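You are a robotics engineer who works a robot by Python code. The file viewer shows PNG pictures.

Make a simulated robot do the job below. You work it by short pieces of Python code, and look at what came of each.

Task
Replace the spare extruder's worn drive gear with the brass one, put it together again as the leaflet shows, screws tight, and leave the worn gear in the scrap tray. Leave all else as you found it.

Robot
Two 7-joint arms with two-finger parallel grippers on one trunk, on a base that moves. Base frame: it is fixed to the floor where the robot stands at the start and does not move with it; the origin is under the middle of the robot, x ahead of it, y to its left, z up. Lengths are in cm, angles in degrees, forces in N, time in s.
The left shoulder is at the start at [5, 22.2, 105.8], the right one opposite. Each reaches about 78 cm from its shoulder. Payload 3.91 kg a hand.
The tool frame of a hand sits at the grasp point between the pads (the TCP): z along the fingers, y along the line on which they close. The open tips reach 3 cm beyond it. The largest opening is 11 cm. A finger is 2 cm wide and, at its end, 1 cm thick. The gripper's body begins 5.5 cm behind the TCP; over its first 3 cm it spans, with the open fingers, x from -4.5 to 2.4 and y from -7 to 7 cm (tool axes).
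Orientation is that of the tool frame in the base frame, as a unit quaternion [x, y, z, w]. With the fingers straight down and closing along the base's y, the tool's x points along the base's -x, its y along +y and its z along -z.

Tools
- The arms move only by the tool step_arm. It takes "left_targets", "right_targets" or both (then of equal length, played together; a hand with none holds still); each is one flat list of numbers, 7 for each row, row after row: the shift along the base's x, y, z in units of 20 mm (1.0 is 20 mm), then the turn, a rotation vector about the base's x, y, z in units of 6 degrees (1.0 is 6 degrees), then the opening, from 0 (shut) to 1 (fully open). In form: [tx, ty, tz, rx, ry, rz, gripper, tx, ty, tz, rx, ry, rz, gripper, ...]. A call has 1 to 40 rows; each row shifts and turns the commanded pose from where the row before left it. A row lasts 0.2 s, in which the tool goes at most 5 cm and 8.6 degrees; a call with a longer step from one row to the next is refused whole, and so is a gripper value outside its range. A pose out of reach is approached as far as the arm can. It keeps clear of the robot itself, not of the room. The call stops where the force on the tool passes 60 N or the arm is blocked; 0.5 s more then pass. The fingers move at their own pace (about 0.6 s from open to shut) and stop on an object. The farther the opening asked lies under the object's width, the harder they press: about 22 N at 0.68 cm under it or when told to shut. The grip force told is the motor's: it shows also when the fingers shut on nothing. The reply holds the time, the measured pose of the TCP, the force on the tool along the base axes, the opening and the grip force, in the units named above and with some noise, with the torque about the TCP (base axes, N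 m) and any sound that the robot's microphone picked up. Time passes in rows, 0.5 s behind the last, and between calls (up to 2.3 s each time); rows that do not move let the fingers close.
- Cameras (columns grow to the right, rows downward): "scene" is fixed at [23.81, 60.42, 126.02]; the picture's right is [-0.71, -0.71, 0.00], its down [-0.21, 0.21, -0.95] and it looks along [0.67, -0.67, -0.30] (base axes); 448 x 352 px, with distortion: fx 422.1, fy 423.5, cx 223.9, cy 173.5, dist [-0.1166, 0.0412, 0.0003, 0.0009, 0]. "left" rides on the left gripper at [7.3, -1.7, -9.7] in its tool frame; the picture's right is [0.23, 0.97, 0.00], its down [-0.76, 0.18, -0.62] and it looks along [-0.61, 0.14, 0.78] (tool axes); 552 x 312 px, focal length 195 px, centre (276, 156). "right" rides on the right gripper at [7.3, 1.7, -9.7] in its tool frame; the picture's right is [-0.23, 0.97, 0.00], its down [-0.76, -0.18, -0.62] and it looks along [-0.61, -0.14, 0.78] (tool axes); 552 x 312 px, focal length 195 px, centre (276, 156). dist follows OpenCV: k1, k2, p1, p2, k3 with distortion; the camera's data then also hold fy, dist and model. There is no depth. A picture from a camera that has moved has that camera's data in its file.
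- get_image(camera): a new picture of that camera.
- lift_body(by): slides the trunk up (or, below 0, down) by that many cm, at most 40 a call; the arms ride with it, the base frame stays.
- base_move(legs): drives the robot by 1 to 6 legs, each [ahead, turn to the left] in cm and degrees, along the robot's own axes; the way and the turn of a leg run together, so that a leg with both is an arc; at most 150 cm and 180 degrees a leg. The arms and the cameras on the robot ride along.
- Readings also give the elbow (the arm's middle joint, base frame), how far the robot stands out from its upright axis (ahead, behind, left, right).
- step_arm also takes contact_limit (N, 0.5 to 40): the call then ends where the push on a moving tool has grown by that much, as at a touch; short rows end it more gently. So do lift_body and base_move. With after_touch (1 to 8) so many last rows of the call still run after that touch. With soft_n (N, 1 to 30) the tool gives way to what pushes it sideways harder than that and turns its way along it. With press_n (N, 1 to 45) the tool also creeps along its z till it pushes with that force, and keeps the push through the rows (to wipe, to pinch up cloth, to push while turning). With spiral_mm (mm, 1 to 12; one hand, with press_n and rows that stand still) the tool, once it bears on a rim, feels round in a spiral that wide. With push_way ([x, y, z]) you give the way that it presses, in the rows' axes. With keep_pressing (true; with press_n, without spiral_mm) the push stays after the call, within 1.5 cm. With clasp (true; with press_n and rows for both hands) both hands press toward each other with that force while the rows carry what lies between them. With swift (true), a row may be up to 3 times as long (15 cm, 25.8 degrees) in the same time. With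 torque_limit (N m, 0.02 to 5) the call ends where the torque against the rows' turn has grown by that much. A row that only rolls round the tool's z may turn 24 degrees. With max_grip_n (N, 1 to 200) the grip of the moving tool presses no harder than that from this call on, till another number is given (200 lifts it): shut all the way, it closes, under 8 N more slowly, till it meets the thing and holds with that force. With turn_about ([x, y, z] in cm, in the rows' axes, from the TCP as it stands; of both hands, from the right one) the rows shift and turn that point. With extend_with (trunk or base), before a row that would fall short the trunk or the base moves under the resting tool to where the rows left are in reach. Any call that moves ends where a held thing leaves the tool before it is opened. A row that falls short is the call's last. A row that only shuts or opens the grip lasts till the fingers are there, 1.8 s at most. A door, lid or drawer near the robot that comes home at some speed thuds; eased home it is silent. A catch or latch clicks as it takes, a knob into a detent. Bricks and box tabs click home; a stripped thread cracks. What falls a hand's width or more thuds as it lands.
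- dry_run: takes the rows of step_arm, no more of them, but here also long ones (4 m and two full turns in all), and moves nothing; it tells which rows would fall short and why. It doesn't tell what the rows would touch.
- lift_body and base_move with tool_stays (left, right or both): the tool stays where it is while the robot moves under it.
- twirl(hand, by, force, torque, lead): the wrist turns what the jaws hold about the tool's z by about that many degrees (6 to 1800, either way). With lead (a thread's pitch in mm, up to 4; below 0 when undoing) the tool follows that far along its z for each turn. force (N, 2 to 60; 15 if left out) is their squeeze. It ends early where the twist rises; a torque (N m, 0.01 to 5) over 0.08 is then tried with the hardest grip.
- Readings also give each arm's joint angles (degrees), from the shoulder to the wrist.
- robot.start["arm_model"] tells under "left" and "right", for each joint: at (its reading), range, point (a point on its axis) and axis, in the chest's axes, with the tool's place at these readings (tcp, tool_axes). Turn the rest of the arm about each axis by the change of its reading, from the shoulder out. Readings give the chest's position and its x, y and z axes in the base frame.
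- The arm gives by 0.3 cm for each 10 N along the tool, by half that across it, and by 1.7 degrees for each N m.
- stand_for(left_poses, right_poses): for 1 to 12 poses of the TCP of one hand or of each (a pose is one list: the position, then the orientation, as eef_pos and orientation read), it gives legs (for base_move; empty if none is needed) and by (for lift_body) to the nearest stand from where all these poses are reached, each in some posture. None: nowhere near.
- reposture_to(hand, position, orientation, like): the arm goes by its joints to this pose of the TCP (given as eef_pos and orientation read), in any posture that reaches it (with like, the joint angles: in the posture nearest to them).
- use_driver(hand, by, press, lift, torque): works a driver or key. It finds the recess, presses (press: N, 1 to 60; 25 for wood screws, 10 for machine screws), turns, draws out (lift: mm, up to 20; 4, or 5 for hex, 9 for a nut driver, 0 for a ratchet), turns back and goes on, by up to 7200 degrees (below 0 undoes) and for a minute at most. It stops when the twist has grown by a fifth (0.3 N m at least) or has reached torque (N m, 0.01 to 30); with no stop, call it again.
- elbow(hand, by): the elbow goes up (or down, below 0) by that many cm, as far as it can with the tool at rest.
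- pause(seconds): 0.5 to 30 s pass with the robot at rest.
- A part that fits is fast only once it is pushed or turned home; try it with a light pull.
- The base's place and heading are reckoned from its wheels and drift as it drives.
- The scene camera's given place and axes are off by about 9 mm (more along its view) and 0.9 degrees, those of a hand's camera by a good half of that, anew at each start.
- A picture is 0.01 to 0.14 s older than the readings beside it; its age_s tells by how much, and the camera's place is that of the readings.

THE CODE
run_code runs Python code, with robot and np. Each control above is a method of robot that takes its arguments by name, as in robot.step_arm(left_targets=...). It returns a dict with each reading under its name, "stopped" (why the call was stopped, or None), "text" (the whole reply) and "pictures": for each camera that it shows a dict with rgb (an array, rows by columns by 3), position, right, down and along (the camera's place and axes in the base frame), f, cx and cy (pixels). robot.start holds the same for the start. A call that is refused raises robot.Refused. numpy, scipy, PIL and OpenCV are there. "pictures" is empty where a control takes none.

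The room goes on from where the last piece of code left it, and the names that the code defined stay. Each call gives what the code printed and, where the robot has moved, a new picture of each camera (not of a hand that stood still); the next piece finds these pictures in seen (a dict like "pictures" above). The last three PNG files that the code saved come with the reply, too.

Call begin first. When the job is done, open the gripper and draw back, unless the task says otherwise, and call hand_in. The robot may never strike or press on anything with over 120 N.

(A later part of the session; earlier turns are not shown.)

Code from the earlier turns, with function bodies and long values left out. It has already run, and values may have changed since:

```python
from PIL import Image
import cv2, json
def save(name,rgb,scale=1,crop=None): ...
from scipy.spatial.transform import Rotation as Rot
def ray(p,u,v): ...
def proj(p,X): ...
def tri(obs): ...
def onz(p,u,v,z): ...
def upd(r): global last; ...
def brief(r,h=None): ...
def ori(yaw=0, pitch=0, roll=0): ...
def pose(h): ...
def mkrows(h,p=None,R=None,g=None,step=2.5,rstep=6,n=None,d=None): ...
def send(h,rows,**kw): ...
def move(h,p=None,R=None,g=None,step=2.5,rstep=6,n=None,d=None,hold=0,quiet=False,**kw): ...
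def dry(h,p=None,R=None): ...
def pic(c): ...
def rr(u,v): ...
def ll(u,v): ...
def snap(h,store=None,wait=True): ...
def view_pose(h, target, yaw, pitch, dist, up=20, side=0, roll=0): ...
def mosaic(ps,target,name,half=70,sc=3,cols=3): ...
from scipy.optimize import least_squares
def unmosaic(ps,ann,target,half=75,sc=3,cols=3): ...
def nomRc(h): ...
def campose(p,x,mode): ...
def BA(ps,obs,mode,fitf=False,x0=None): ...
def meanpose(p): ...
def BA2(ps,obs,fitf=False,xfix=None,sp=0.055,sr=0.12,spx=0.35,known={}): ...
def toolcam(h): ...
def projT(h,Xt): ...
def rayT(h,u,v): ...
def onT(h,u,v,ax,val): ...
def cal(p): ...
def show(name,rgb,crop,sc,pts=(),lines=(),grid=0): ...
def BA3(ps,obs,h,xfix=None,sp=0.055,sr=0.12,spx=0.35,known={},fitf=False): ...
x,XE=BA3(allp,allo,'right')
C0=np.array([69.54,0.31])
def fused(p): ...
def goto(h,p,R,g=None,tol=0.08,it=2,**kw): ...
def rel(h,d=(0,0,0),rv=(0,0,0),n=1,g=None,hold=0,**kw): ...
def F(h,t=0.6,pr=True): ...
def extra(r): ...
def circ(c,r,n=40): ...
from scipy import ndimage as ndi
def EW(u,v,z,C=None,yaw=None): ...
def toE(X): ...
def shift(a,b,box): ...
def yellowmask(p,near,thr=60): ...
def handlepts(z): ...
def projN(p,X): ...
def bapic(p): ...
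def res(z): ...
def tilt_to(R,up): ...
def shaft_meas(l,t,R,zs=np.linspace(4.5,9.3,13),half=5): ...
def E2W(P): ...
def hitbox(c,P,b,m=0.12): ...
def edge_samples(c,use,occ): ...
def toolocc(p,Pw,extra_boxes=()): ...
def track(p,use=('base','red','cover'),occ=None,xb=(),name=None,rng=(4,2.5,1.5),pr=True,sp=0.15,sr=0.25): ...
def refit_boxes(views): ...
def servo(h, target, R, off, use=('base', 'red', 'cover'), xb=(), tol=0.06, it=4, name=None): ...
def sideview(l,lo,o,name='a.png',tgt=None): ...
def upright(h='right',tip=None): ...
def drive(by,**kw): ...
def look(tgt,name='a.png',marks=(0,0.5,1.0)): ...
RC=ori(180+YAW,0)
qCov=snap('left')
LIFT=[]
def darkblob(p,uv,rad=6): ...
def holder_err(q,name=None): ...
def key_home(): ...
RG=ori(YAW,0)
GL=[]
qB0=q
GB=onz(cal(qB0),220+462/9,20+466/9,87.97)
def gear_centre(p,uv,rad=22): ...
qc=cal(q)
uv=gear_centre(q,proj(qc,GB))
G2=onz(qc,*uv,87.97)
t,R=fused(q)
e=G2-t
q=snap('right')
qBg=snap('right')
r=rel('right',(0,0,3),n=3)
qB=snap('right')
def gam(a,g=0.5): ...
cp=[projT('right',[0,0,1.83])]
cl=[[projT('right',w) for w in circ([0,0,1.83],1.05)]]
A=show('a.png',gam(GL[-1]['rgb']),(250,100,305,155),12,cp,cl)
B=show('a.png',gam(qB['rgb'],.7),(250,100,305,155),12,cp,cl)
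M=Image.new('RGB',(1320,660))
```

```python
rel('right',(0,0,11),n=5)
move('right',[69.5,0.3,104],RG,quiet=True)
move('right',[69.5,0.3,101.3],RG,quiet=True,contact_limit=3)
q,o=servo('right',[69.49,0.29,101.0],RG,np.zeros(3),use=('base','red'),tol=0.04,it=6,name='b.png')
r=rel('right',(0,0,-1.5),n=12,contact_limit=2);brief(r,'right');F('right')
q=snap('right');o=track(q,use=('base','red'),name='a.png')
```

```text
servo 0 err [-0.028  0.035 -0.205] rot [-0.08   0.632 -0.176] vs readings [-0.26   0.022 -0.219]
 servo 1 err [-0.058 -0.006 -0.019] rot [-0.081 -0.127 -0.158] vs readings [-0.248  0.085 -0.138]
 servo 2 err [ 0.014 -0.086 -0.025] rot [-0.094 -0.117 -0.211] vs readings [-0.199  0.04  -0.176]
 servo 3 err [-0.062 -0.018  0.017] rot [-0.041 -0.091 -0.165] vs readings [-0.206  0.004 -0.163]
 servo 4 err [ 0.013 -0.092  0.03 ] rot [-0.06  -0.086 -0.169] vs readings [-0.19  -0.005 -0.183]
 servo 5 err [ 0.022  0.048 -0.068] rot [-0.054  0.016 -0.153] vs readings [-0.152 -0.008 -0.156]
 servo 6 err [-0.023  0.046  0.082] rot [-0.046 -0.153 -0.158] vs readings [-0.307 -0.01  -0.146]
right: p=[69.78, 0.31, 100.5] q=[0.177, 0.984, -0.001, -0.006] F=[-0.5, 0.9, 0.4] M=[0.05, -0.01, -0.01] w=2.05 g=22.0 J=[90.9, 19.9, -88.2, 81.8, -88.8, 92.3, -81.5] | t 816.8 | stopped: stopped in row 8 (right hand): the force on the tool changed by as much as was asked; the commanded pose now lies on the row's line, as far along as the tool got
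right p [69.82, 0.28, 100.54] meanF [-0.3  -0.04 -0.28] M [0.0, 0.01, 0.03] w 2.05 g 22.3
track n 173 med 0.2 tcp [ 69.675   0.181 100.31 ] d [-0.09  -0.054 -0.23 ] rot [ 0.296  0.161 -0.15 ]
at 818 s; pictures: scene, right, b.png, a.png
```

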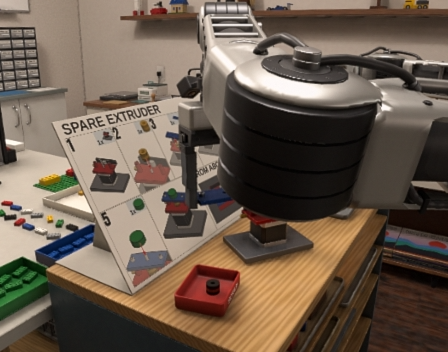

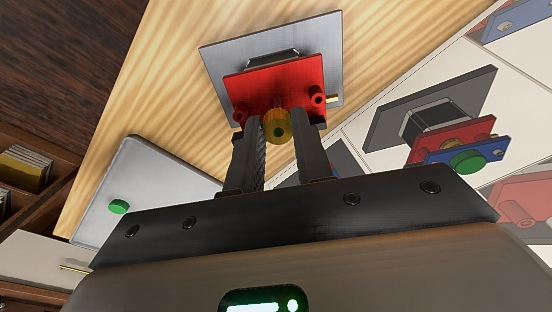

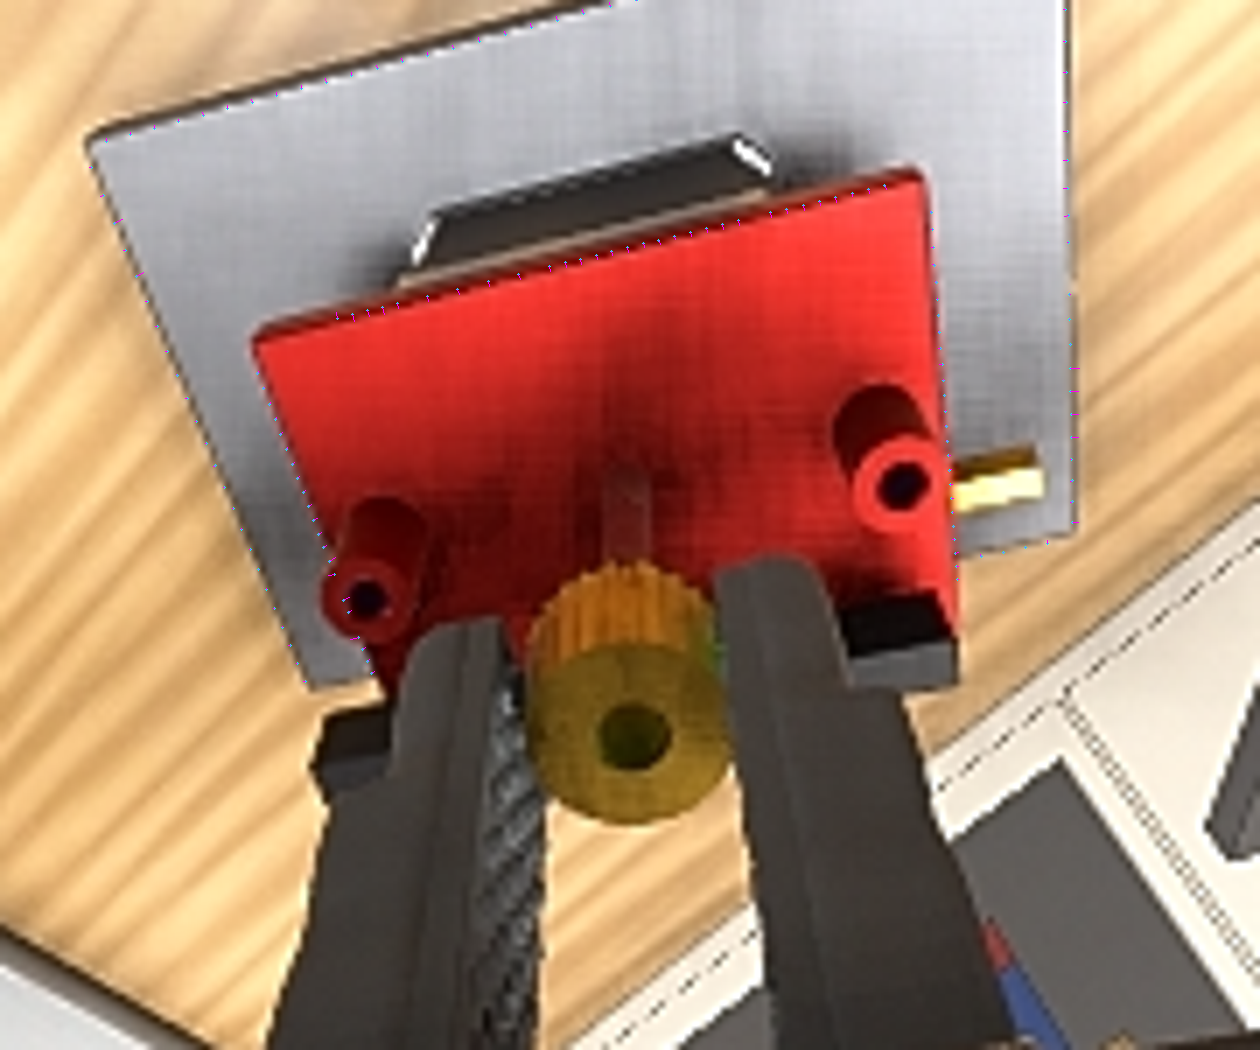

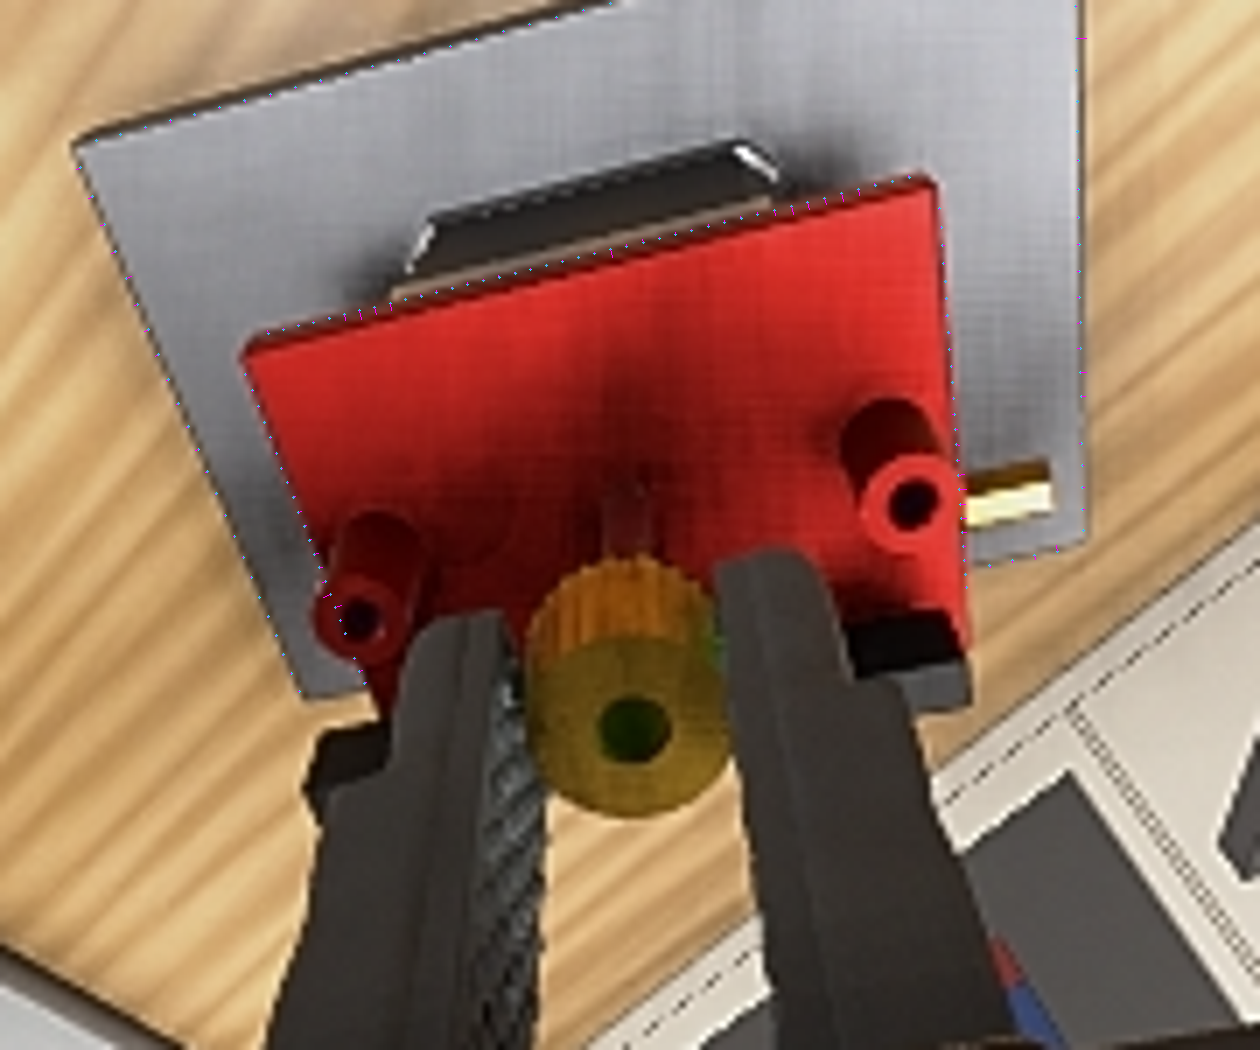

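```python
PH=[EW(3.39,0,95.2),EW(-3.39,0,95.2)]
def hole_c(p,uv,rad=4):
    g=p['rgb'][...,0].astype(float);uv=np.array(uv,float)
    gs=ndi.gaussian_filter(g,1.3);u,v=np.floor(uv).astype(int);w=gs[v-3:v+4,u-3:u+4];k=np.unravel_index(w.argmin(),w.shape);uv=np.array([u-3+k[1]+.5,v-3+k[0]+.5])
    a=np.linspace(0,2*np.pi,32,endpoint=False);rs=np.arange(0.5,7,0.1)
    for it in range(3):
        pr=ndi.map_coordinates(g,[uv[1]-.5+np.sin(a)[:,None]*rs,uv[0]-.5+np.cos(a)[:,None]*rs],order=3)
        lo=pr[:,:8].mean();hi=pr[:,25:50].max(1);k=(pr>(lo+hi[:,None])/2).argmax(1)
        P=uv+np.c_[np.cos(a),np.sin(a)]*rs[k][:,None]
        uv=least_squares(lambda z:np.linalg.norm(P-z[:2],axis=1)-z[2],[*uv,3],loss='soft_l1',f_scale=.3).x[:2]
    return uv
def posts(p,name=None,pr=True):
    q=cal(p);uv=[hole_c(p,proj(q,w)) for w in PH]
    Rc0=Rot.from_matrix(np.array([q['right'],q['down'],q['along']]).T);c0=q['position']
    def f(z):
        Rc=Rot.from_euler('z',z[3],degrees=True)*Rc0;cc=Rc.inv().apply(np.array(PH)-c0-z[:3])
        return np.r_[((194.8*cc[:,:2]/cc[:,2:]+[276,156])-uv).ravel()/0.2,z[2]/0.12,z[3]/0.3]
    z=least_squares(f,np.zeros(4)).x;Rc=Rot.from_euler('z',z[3],degrees=True)*Rc0
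    Rt,ct=toolcam(p['hand']);R=Rc*Rt.inv();t=c0+z[:3]-R.apply(ct)
    if pr: print('posts uv',np.ravel(uv),'tcp',t,'d',t-fused(p)[0],'yaw',z[3].round(2))
    if name: show(name,p['rgb'],(210,70,350,170),9,uv)
    return t,R
for g_ in GL[1:]:
    t,R=posts(g_);print('   gear bottom',t+R.apply([0,0,3.43]))
t,R=posts(q,'a.png');print('   gear bottom',t+R.apply([-0.11,0,3.43]))
```

```text
posts uv [321.31  107.97  236.994 125.089] tcp [69.533  0.3   99.172] d [-0.08  -0.033  0.02 ] yaw -0.18
   gear bottom [69.53   0.275 95.742]
posts uv [319.426 103.458 238.615 119.981] tcp [ 69.536   0.295 100.01 ] d [-0.143 -0.019  0.109] yaw -0.05
   gear bottom [69.528  0.272 96.58 ]
posts uv [318.224 100.572 239.195 116.973] tcp [ 69.559   0.299 100.498] d [-0.027 -0.094  0.065] yaw -0.11
   gear bottom [69.558  0.273 97.068]
posts uv [316.961  97.9   240.041 113.797] tcp [ 69.564   0.302 101.081] d [-0.071 -0.058  0.06 ] yaw 0.03
   gear bottom [69.56   0.28  97.651]
posts uv [315.308  93.191 241.868 108.838] tcp [ 69.558   0.282 102.081] d [-0.104 -0.086  0.097] yaw -0.09
   gear bottom [69.554  0.259 98.651]
posts uv [318.457 100.059 239.412 116.563] tcp [ 69.629   0.228 100.535] d [-0.136 -0.007 -0.005] yaw -0.07
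   gear bottom [69.692  0.19  97.104]
at 818 s; pictures: a.png
```

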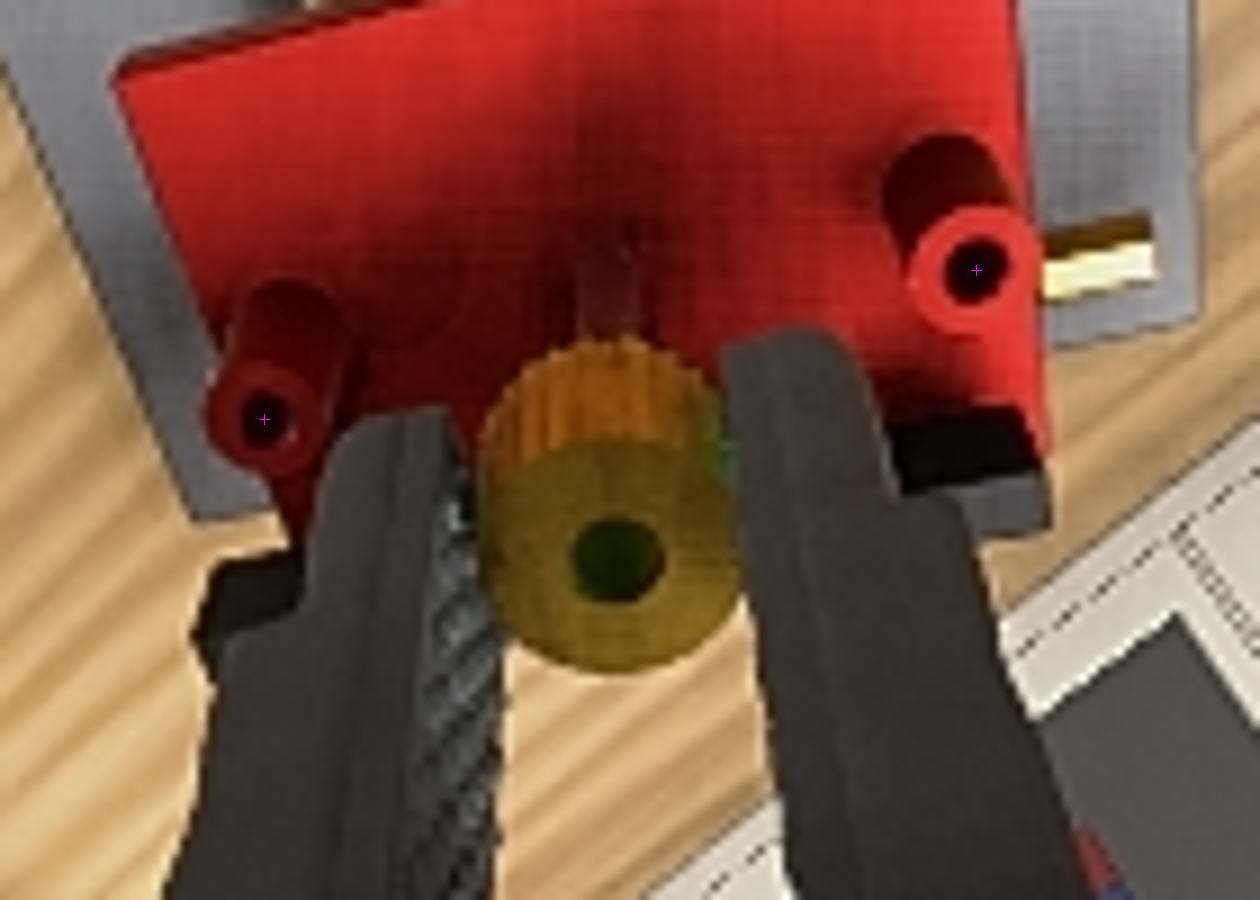

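```python
def pservo(h,target,off,tol=0.04,it=6,gain=0.8):
    for i in range(it+1):
        q=snap(h);t,R=posts(q,pr=False);e=np.array(target)-(t+R.apply(off))
        print(' pservo',i,e)
        if (np.linalg.norm(e[:2])<tol and abs(e[2])<0.15) or i==it or np.linalg.norm(e)>1.5: break
        rel(h,e*gain*[1,1,1 if abs(e[2])>0.1 else 0])
    return q
GOFF=np.array([-0.11,0,3.43])
rel('right',(-0.12,0.06,0.2))
q=pservo('right',[69.53,0.275,97.3],GOFF)
r=rel('right',(0,0,-1.0),n=8,contact_limit=2);brief(r,'right');F('right')
q=snap('right');t,R=posts(q,'a.png');print(t+R.apply(GOFF))
```

```text
pservo 0 [-0.033  0.091 -0.03 ]
 pservo 1 [-0.026  0.083 -0.023]
 pservo 2 [-0.035 -0.065 -0.091]
 pservo 3 [-0.025 -0.07  -0.098]
 pservo 4 [-0.042  0.086 -0.052]
 pservo 5 [ 0.037  0.003 -0.034]
right: p=[69.42, 0.3, 99.8] q=[0.177, 0.984, 0.0, -0.005] F=[1.3, 1.1, 0.0] M=[0.06, -0.1, 0.02] w=2.05 g=21.7 J=[90.2, 19.9, -88.6, 82.3, -89.4, 91.5, -81.0] | t 825.6 | stopped: None
right p [69.43, 0.3, 99.79] meanF [1.54 1.51 0.27] M [0.07, -0.03, 0.01] w 2.05 g 21.9
posts uv [319.945 106.313 238.522 123.055] tcp [69.45   0.314 99.757] d [0.006 0.021 0.063] yaw -0.08
[69.516  0.284 96.326]
at 827 s; pictures: scene, right, a.png
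```

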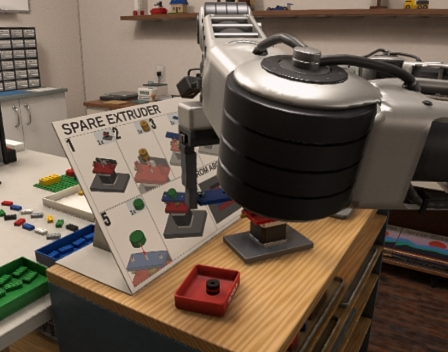

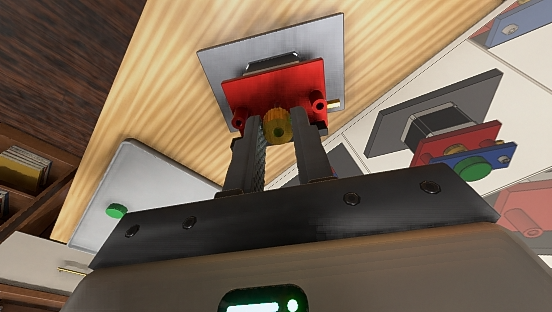

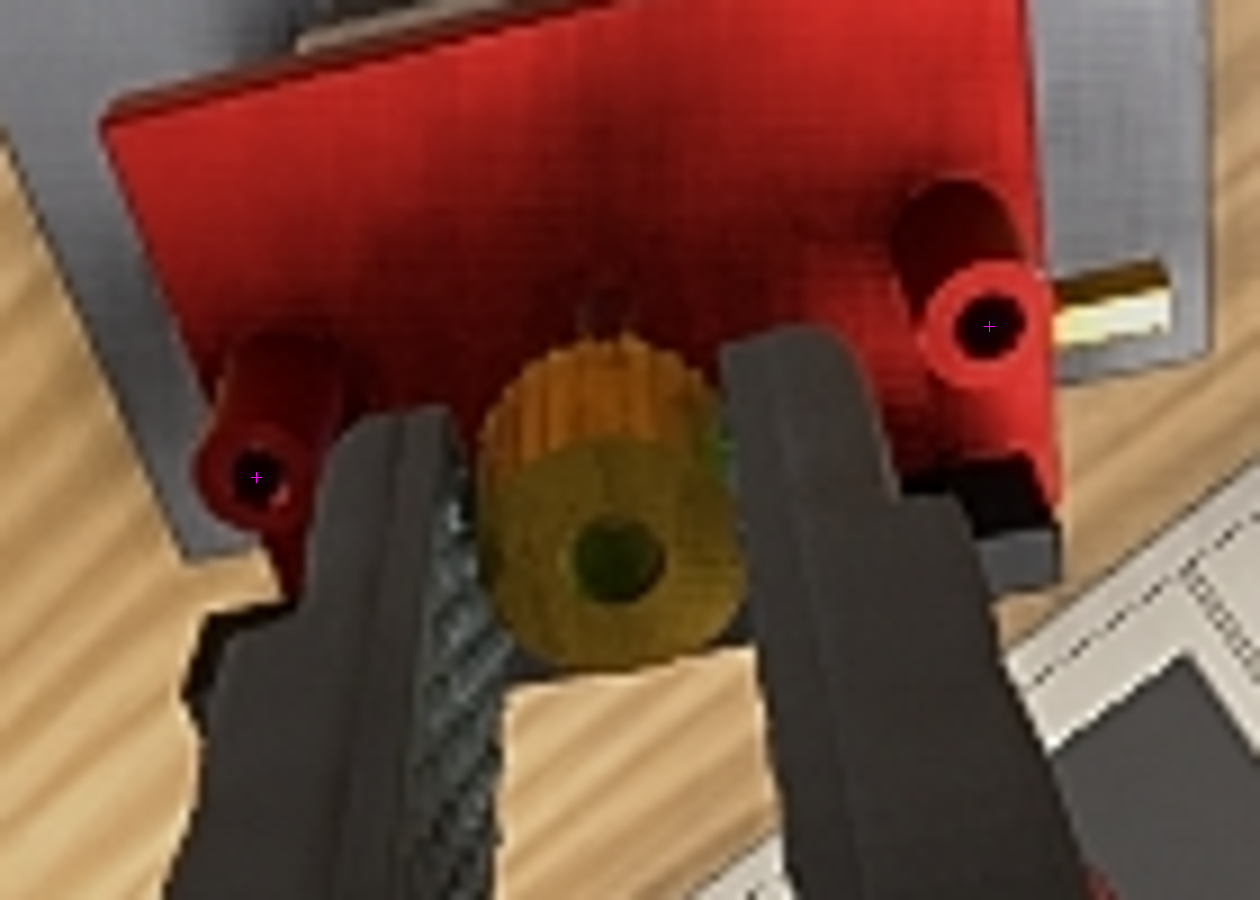

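```python
rel('right',(0.03,0.03,0))
for i in range(5):
    r=rel('right',(0,0,-0.75),n=5,contact_limit=4);f=F('right')
    if r['stopped']: print(r['stopped']);break
    if np.linalg.norm(f[:2])>1.5: rel('right',(f[0]*0.015,f[1]*0.015,0))
r=rel('right',hold=6,press_n=7);brief(r,'right');extra(r)
q=snap('right');o=track(q,use=('base','red'),name='a.png')
```

```text
right p [69.54, 0.38, 99.0] meanF [-0.16 -0.12 -0.37] M [-0.01, -0.01, -0.03] w 2.05 g 21.6
right p [69.56, 0.41, 98.09] meanF [ 1.64 -2.16 -1.23] M [-0.09, -0.04, -0.01] w 2.05 g 22.5
right p [69.74, 0.45, 97.43] meanF [-1.46  0.08 -0.56] M [0.01, 0.03, -0.01] w 2.05 g 21.8
right p [69.62, 0.29, 96.89] meanF [-1.47  2.12  0.33] M [0.04, 0.03, 0.01] w 2.05 g 21.8
right p [69.51, 0.39, 96.65] meanF [-0.05  0.16  0.12] M [-0.02, 0.03, -0.02] w 2.04 g 22.1
stopped in row 4 (right hand): the force on the tool changed by as much as was asked; the commanded pose now lies on the row's line, as far along as the tool got
right: p=[69.5, 0.39, 96.64] q=[0.177, 0.984, 0.0, -0.005] F=[-0.1, -1.4, 5.9] M=[-0.03, -0.03, 0.0] w=2.04 g=22.5 J=[87.3, 19.7, -90.2, 81.9, -91.8, 88.7, -81.2] | t 838.7 | stopped: None
  >> right joints allow a turn about the tool's z of: [250.0, -90.0]
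track n 162 med 0.22 tcp [69.496  0.333 96.608] d [ 0.016 -0.086 -0.023] rot [ 0.337  0.244 -0.13 ]
at 839 s; pictures: scene, right, a.png
```

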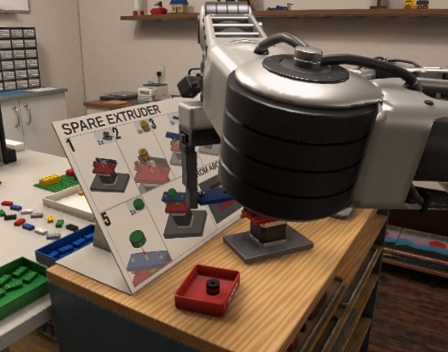

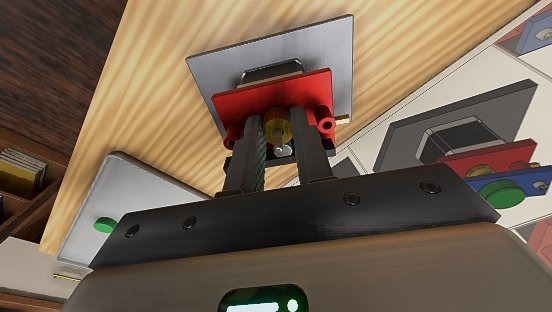

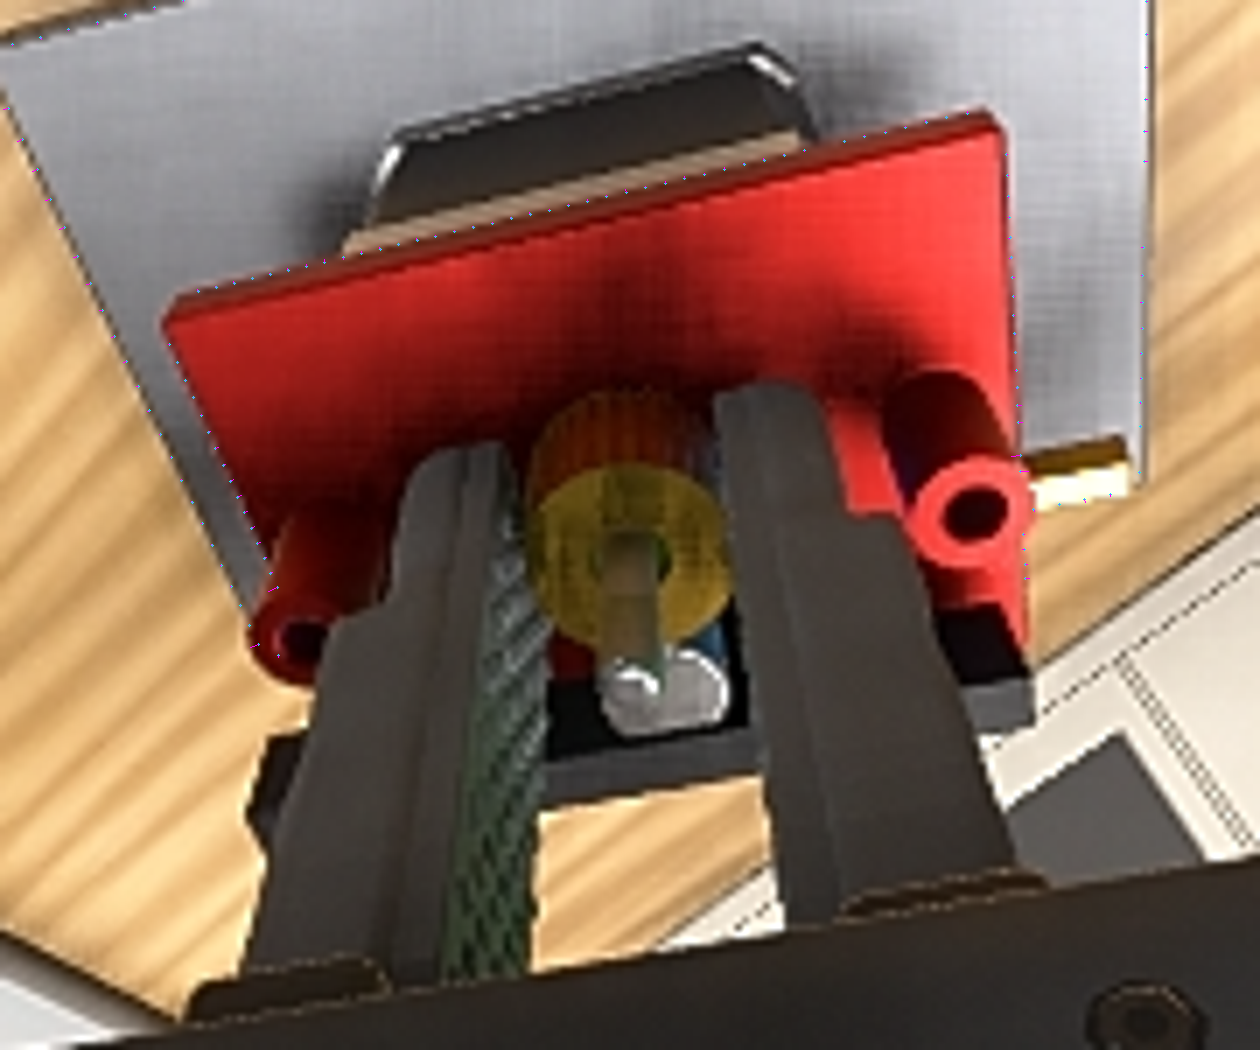

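```python
rel('right',(0,0,0.15));rel('right',g=2.9/11,hold=3)
r=rel('right',(0,0,6),n=8,contact_limit=3);brief(r,'right')
q=snap('right');show('b.png',q['rgb'],(200,30,360,160),6)
move('right',[63,-4,105],ori(-8,25),g=1,quiet=True)
pV,RV=EW(-1.5,-9.5,99),ori(-6,62);print(pV)
r=move('right',pV,RV,contact_limit=6)
q=snap('right');o=track(q,use=('base','red'))
def rlook(name='a.png',tgt=(0,0,95),half=(70,45),sc=9,marks=()):
    q=snap('right');qc=cal(q);u,v=np.round(proj(qc,EW(*tgt))).astype(int)
    im=show(name,gam(q['rgb'],.7),(u-half[0],v-half[1],u+half[0],v+half[1]),sc,[proj(qc,m) for m in marks]);im.rotate(180).save(name);return q
qSideOpen=rlook()
```

```text
right: p=[69.49, 0.4, 102.64] q=[0.177, 0.984, -0.001, -0.006] F=[-0.9, 0.7, 0.8] M=[0.0, -0.02, 0.0] w=2.85 g=0.3 J=[92.7, 19.6, -86.8, 81.8, -87.4, 94.5, -81.0] | t 844.0 | stopped: None
[60.123  2.265 99.   ]
right: p=[60.22, 2.25, 98.68] q=[0.048, 0.857, -0.029, 0.513] F=[0.4, -0.4, -0.6] M=[-0.04, -0.02, -0.02] w=10.97 g=0.0 J=[107.2, -9.0, -122.7, 114.1, -123.0, 103.2, -31.3] | t 850.0 | stopped: None
track n 139 med 0.36 tcp [60.314  2.19  98.682] d [ 0.204 -0.066 -0.035] rot [ 0.304  0.31  -0.073]
at 851 s; pictures: scene, right, b.png, a.png
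```

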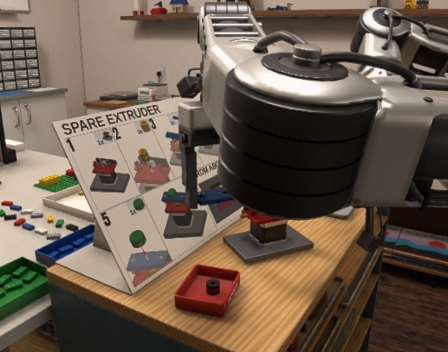

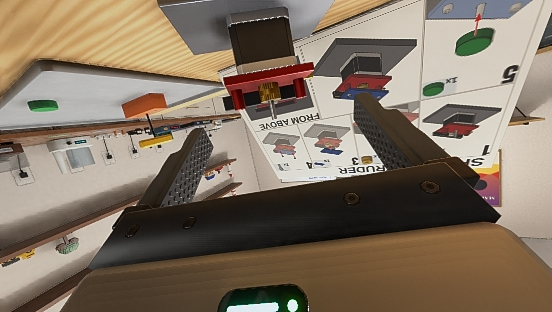

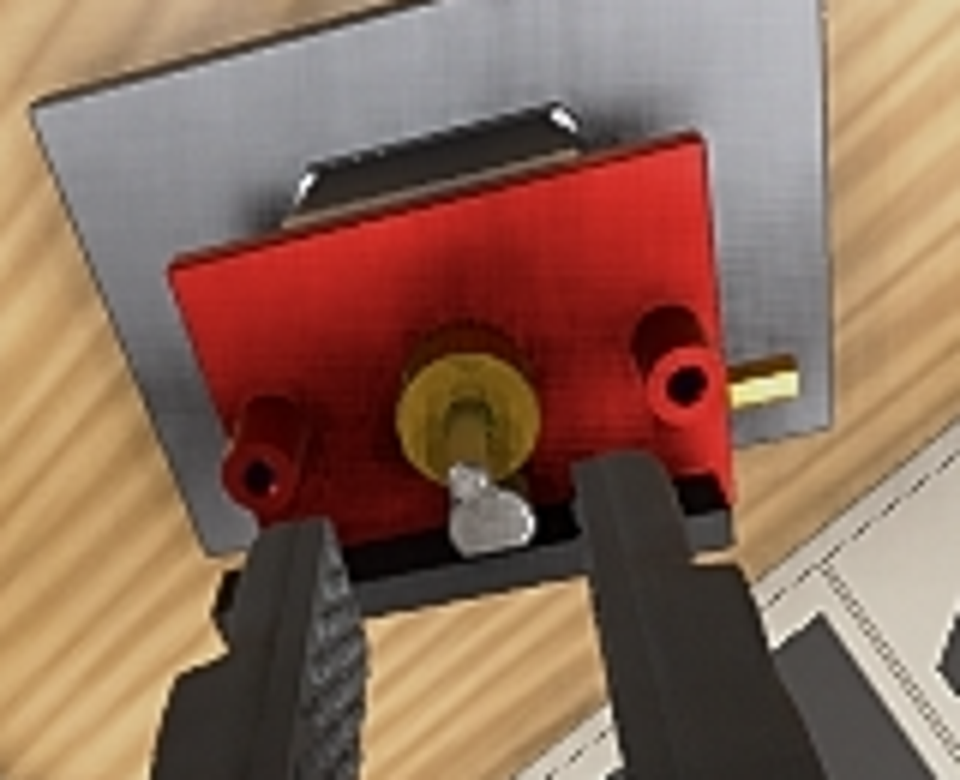

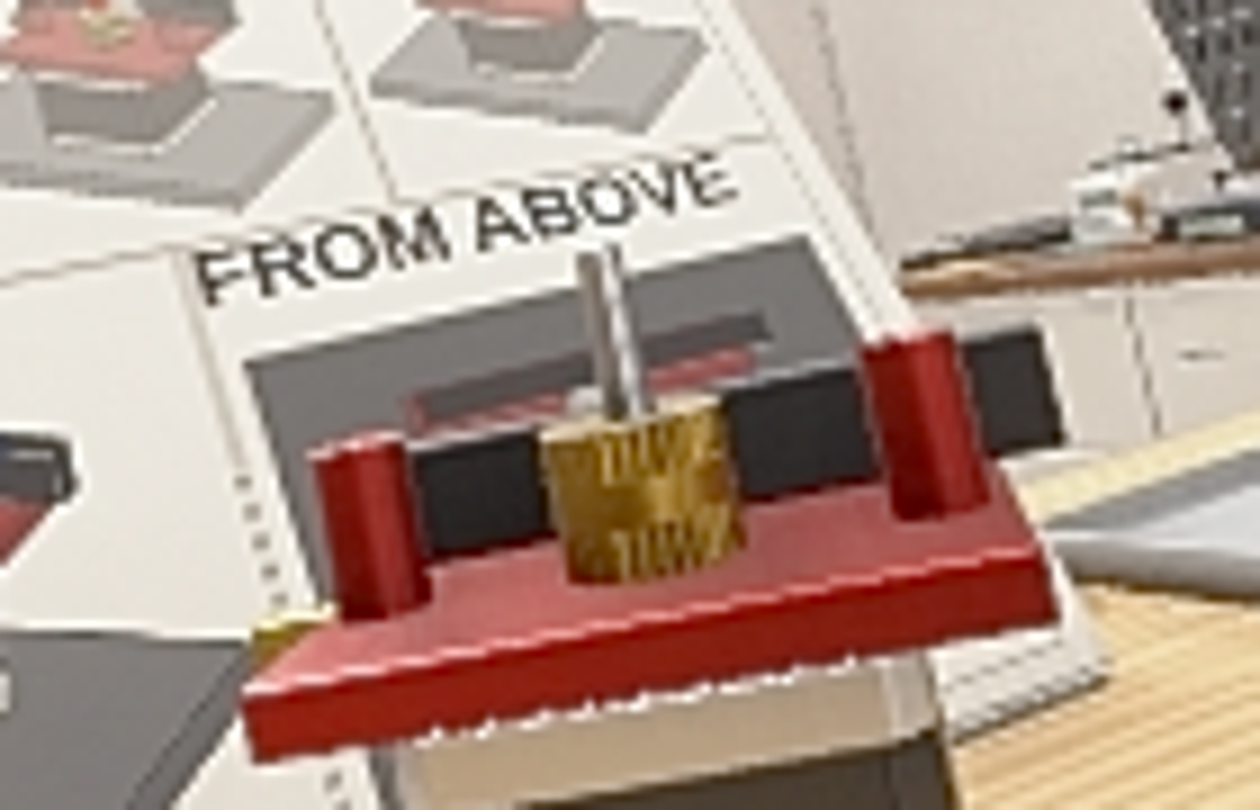

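```python
move('left',[69,13,107],RC,step=1.2,quiet=True,contact_limit=5)
move('left',[*C0,105],RC,step=1.2,quiet=True,contact_limit=5)
move('left',[*C0,102.6],RC,step=0.6,contact_limit=4)
t,R=posts(LIFT[-1]);print((R*RC.inv()).as_rotvec(degrees=True))
l=snap('left');t,R=posts(l);print((R*RC.inv()).as_rotvec(degrees=True))
lc=cal(l);show('b.png',gam(l['rgb'],.7),(200,40,370,190),7,[hole_c(l,proj(lc,w)) for w in PH])
q=rlook(tgt=(0,0,97),half=(70,55))
for i,p in enumerate([qCov]+LIFT): print(i,fused(p)[0],(fused(p)[1]*RC.inv()).as_rotvec(degrees=True))
```

```text
left: p=[69.64, 0.37, 102.46] q=[0.983, -0.181, -0.001, -0.002] F=[0.5, 0.1, -1.1] M=[0.02, -0.03, 0.01] w=8.5 g=12.5 J=[90.8, -2.0, -84.1, 62.7, -92.1, 95.7, 27.7] | t 863.6 | stopped: None
posts uv [242.18   93.476 317.211 110.618] tcp [ 69.488   0.314 102.961] d [-0.019  0.011  0.006] yaw -0.09
[ 0.268  0.054 -0.097]
posts uv [241.354  97.451 318.015 114.641] tcp [ 69.607   0.306 102.412] d [-0.093 -0.104 -0.03 ] yaw -0.04
[ 0.193  0.009 -0.18 ]
0 [69.479  0.332 97.552] [ 0.258  0.107 -0.111]
1 [69.524  0.321 97.541] [ 0.214  0.105 -0.126]
2 [69.617  0.259 97.928] [ 0.217  0.083 -0.103]
3 [69.534  0.202 98.088] [ 0.237  0.14  -0.013]
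4 [69.487  0.304 98.255] [ 0.24   0.061 -0.048]
5 [69.684  0.281 98.349] [ 0.177  0.02  -0.072]
6 [69.606  0.35  98.352] [ 0.27   0.067 -0.058]
7 [69.567  0.329 98.797] [ 0.258 -0.002 -0.066]
8 [69.547  0.355 99.049] [ 0.223  0.054 -0.038]
9 [69.562  0.367 99.325] [ 0.259  0.058 -0.043]
10 [69.696  0.188 99.672] [ 0.242  0.036 -0.037]
11 [ 69.676   0.277 100.063] [ 0.222  0.006 -0.109]
12 [ 69.63    0.263 101.011] [ 0.246  0.068 -0.091]
13 [ 69.507   0.303 102.955] [ 0.268  0.054 -0.006]
at 865 s; pictures: scene, left, b.png, a.png
```

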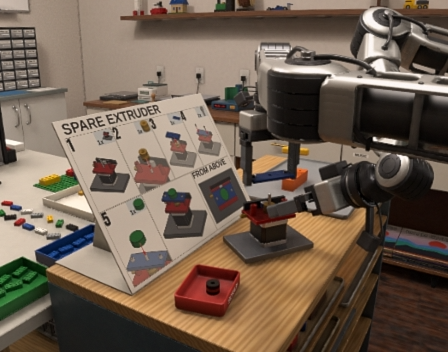

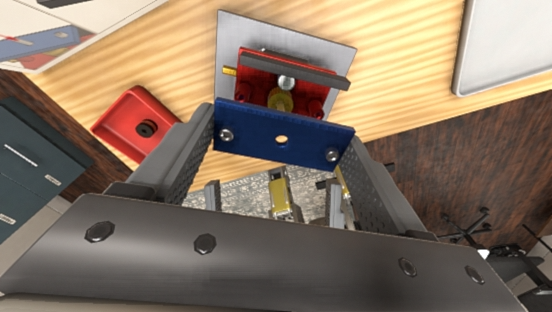

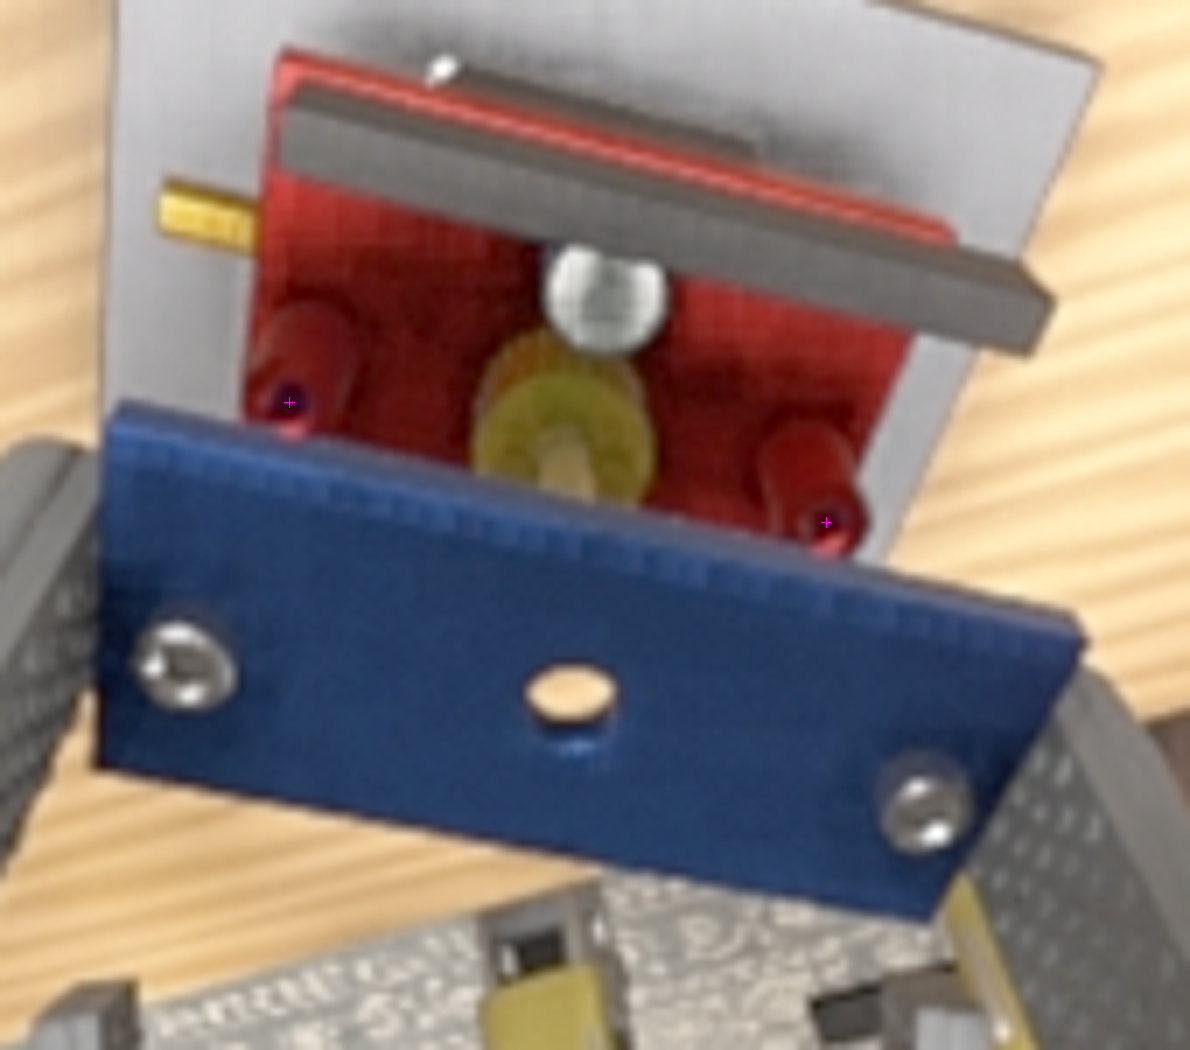

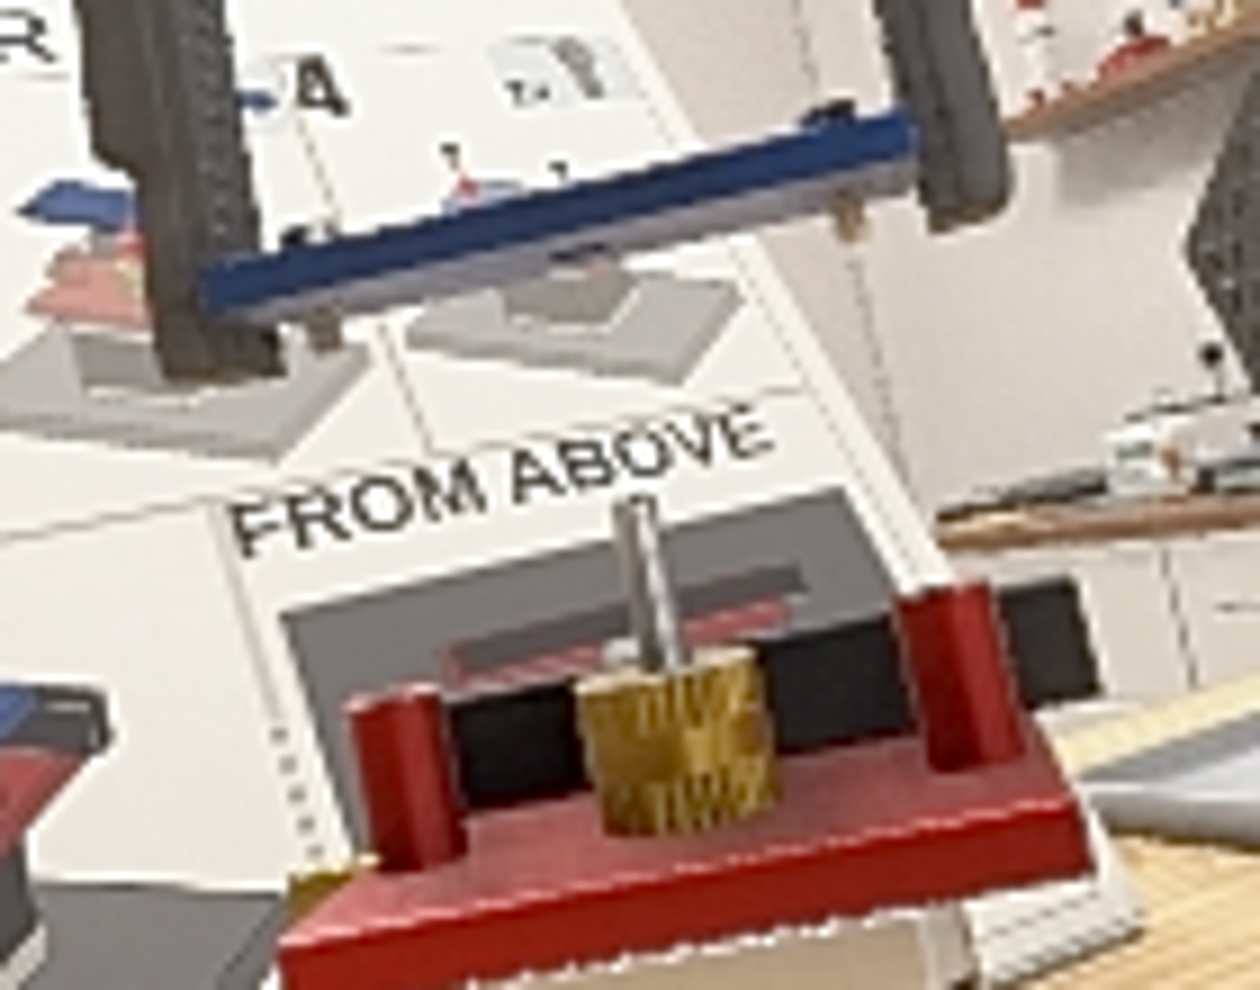

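```python
def match(ref,cur,pts,z0=None):
    # pose of cur's TCP minus ref's TCP, by direct picture alignment on world points pts
    a=cal(ref);b=cal(cur);Ua=projN(a,pts)
    A=ndi.gaussian_filter(np.sqrt(ref['rgb'].astype(float)),(.7,.7,0));B=ndi.gaussian_filter(np.sqrt(cur['rgb'].astype(float)),(.7,.7,0))
    smp=lambda I,U:np.stack([ndi.map_coordinates(I[...,k],[U[:,1]-.5,U[:,0]-.5],order=1,mode='nearest') for k in range(3)],-1)
    Ia=smp(A,Ua);tb=fused(cur)[0]
    def f(z):
        P=Rot.from_euler('z',-z[3],degrees=True).apply(pts-tb-z[:3])+tb
        Ib=smp(B,projN(b,P));return np.r_[(Ib*(1+z[4])+z[5]-Ia).ravel(),z[2]*10]
    best=None
    for s0 in([0,0],[.15,0],[-.15,0],[0,.15],[0,-.15]):
        sol=least_squares(f,[*s0,0,0,0,0],loss='soft_l1',f_scale=.5,diff_step=None,x_scale=[.1,.1,.1,.5,.1,.5])
        if best is None or sol.cost<best.cost: best=sol
    z=best.x;ra=fused(ref);rb=fused(cur)
    return tb+z[:3]-ra[0],(rb[1]*ra[1].inv()).as_rotvec(degrees=True)[2]+z[3],np.sqrt((best.fun**2).mean())
uu,vv=np.meshgrid(np.arange(-6,5.8,.08),np.arange(1.7,3.9,.08));PTS=E2W(np.c_[uu.ravel(),vv.ravel(),np.full(uu.size,94.2)])
PTS=PTS[~((abs(uu.ravel())<1.2)&(vv.ravel()<2.3))]
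for i in (1,3,5,6,7,8,9): print(i,match(qCov,LIFT[i],PTS))
r=rel('left',(-0.07,0,-2.6),n=6,contact_limit=2.5);brief(r,'left')
l=snap('left');print('now',match(qCov,l,PTS),match(LIFT[8],l,PTS))
```

```text
1 (array([ 0.071, -0.074,  0.353]), np.float64(-0.01263946341763736), np.float64(0.28406061723040926))
3 (array([ 0.026, -0.01 ,  0.687]), np.float64(-0.10375743163640126), np.float64(0.40511744149413265))
5 (array([ 0.042, -0.013,  0.851]), np.float64(-0.11629480768924469), np.float64(0.4397327341742317))
6 (array([ 0.042, -0.014,  1.15 ]), np.float64(-0.17587533197257765), np.float64(0.5004950661471534))
7 (array([ 0.058, -0.007,  1.474]), np.float64(-0.2276289309705529), np.float64(0.5333748998664537))
8 (array([ 0.065, -0.004,  1.776]), np.float64(-0.29466866231906097), np.float64(0.5753645376279792))
9 (array([ 0.137, -0.074,  2.088]), np.float64(-0.2995238278403083), np.float64(0.5729241604915869))
left: p=[69.62, 0.36, 99.97] q=[0.983, -0.181, -0.001, -0.002] F=[0.6, -0.2, -0.8] M=[0.0, -0.01, 0.02] w=8.5 g=12.9 J=[88.6, -1.9, -85.6, 63.1, -93.4, 93.5, 27.9] | t 866.2 | stopped: None
now (array([ 0.097, -0.061,  2.485]), np.float64(-0.46182359438272036), np.float64(0.7216852574073976)) (array([ 0.026, -0.052,  0.68 ]), np.float64(-0.10071659729483831), np.float64(0.3340807116736963))
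at 867 s; pictures: scene, left
```

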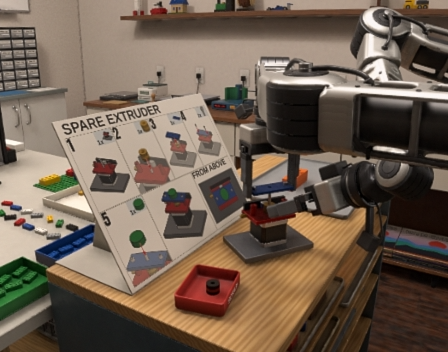

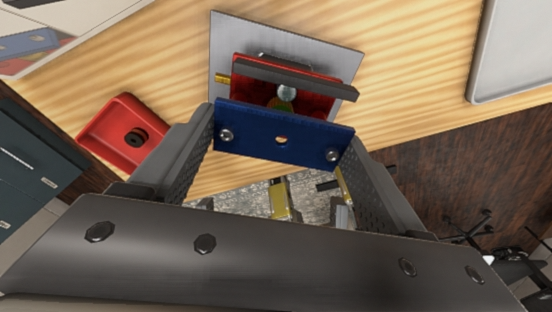

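```python
rel('left',(-0.05,0.05,-0.35))
for i in range(4):
    l=snap('left');d,yw,c=match(LIFT[8],l,PTS);print(d,yw)
    e=-(d+[0.025,0,0])
    if np.linalg.norm(e[:2])<0.045: break
    rel('left',(e[0]*.7,e[1]*.7,0))
r=rel('left',(0,0,-1.2),n=10,contact_limit=2);brief(r,'left');F('left')
l=snap('left');print(match(LIFT[5],l,PTS),match(qCov,l,PTS))
show('b.png',gam(l['rgb'],.7),(200,60,370,190),7)
q=rlook(tgt=(0,0,95.5))
```

```text
[-0.048  0.029  0.265] -0.07030556615439597
left: p=[69.65, 0.35, 98.39] q=[0.983, -0.181, -0.001, -0.002] F=[-0.3, -0.4, -0.1] M=[-0.02, -0.05, 0.0] w=8.5 g=13.1 J=[87.1, -1.8, -86.5, 63.2, -94.3, 92.0, 27.8] | t 870.0 | stopped: None
left p [69.65, 0.35, 98.37] meanF [ 0.03 -0.01 -0.68] M [-0.03, 0.0, 0.02] w 8.5 g 12.8
(array([ 0.012,  0.004, -0.014]), np.float64(-0.06604181116221527), np.float64(0.18589082698744055)) (array([ 0.054, -0.007,  0.835]), np.float64(-0.1718765269341232), np.float64(0.4315680217217709))
at 872 s; pictures: scene, left, b.png, a.png
```

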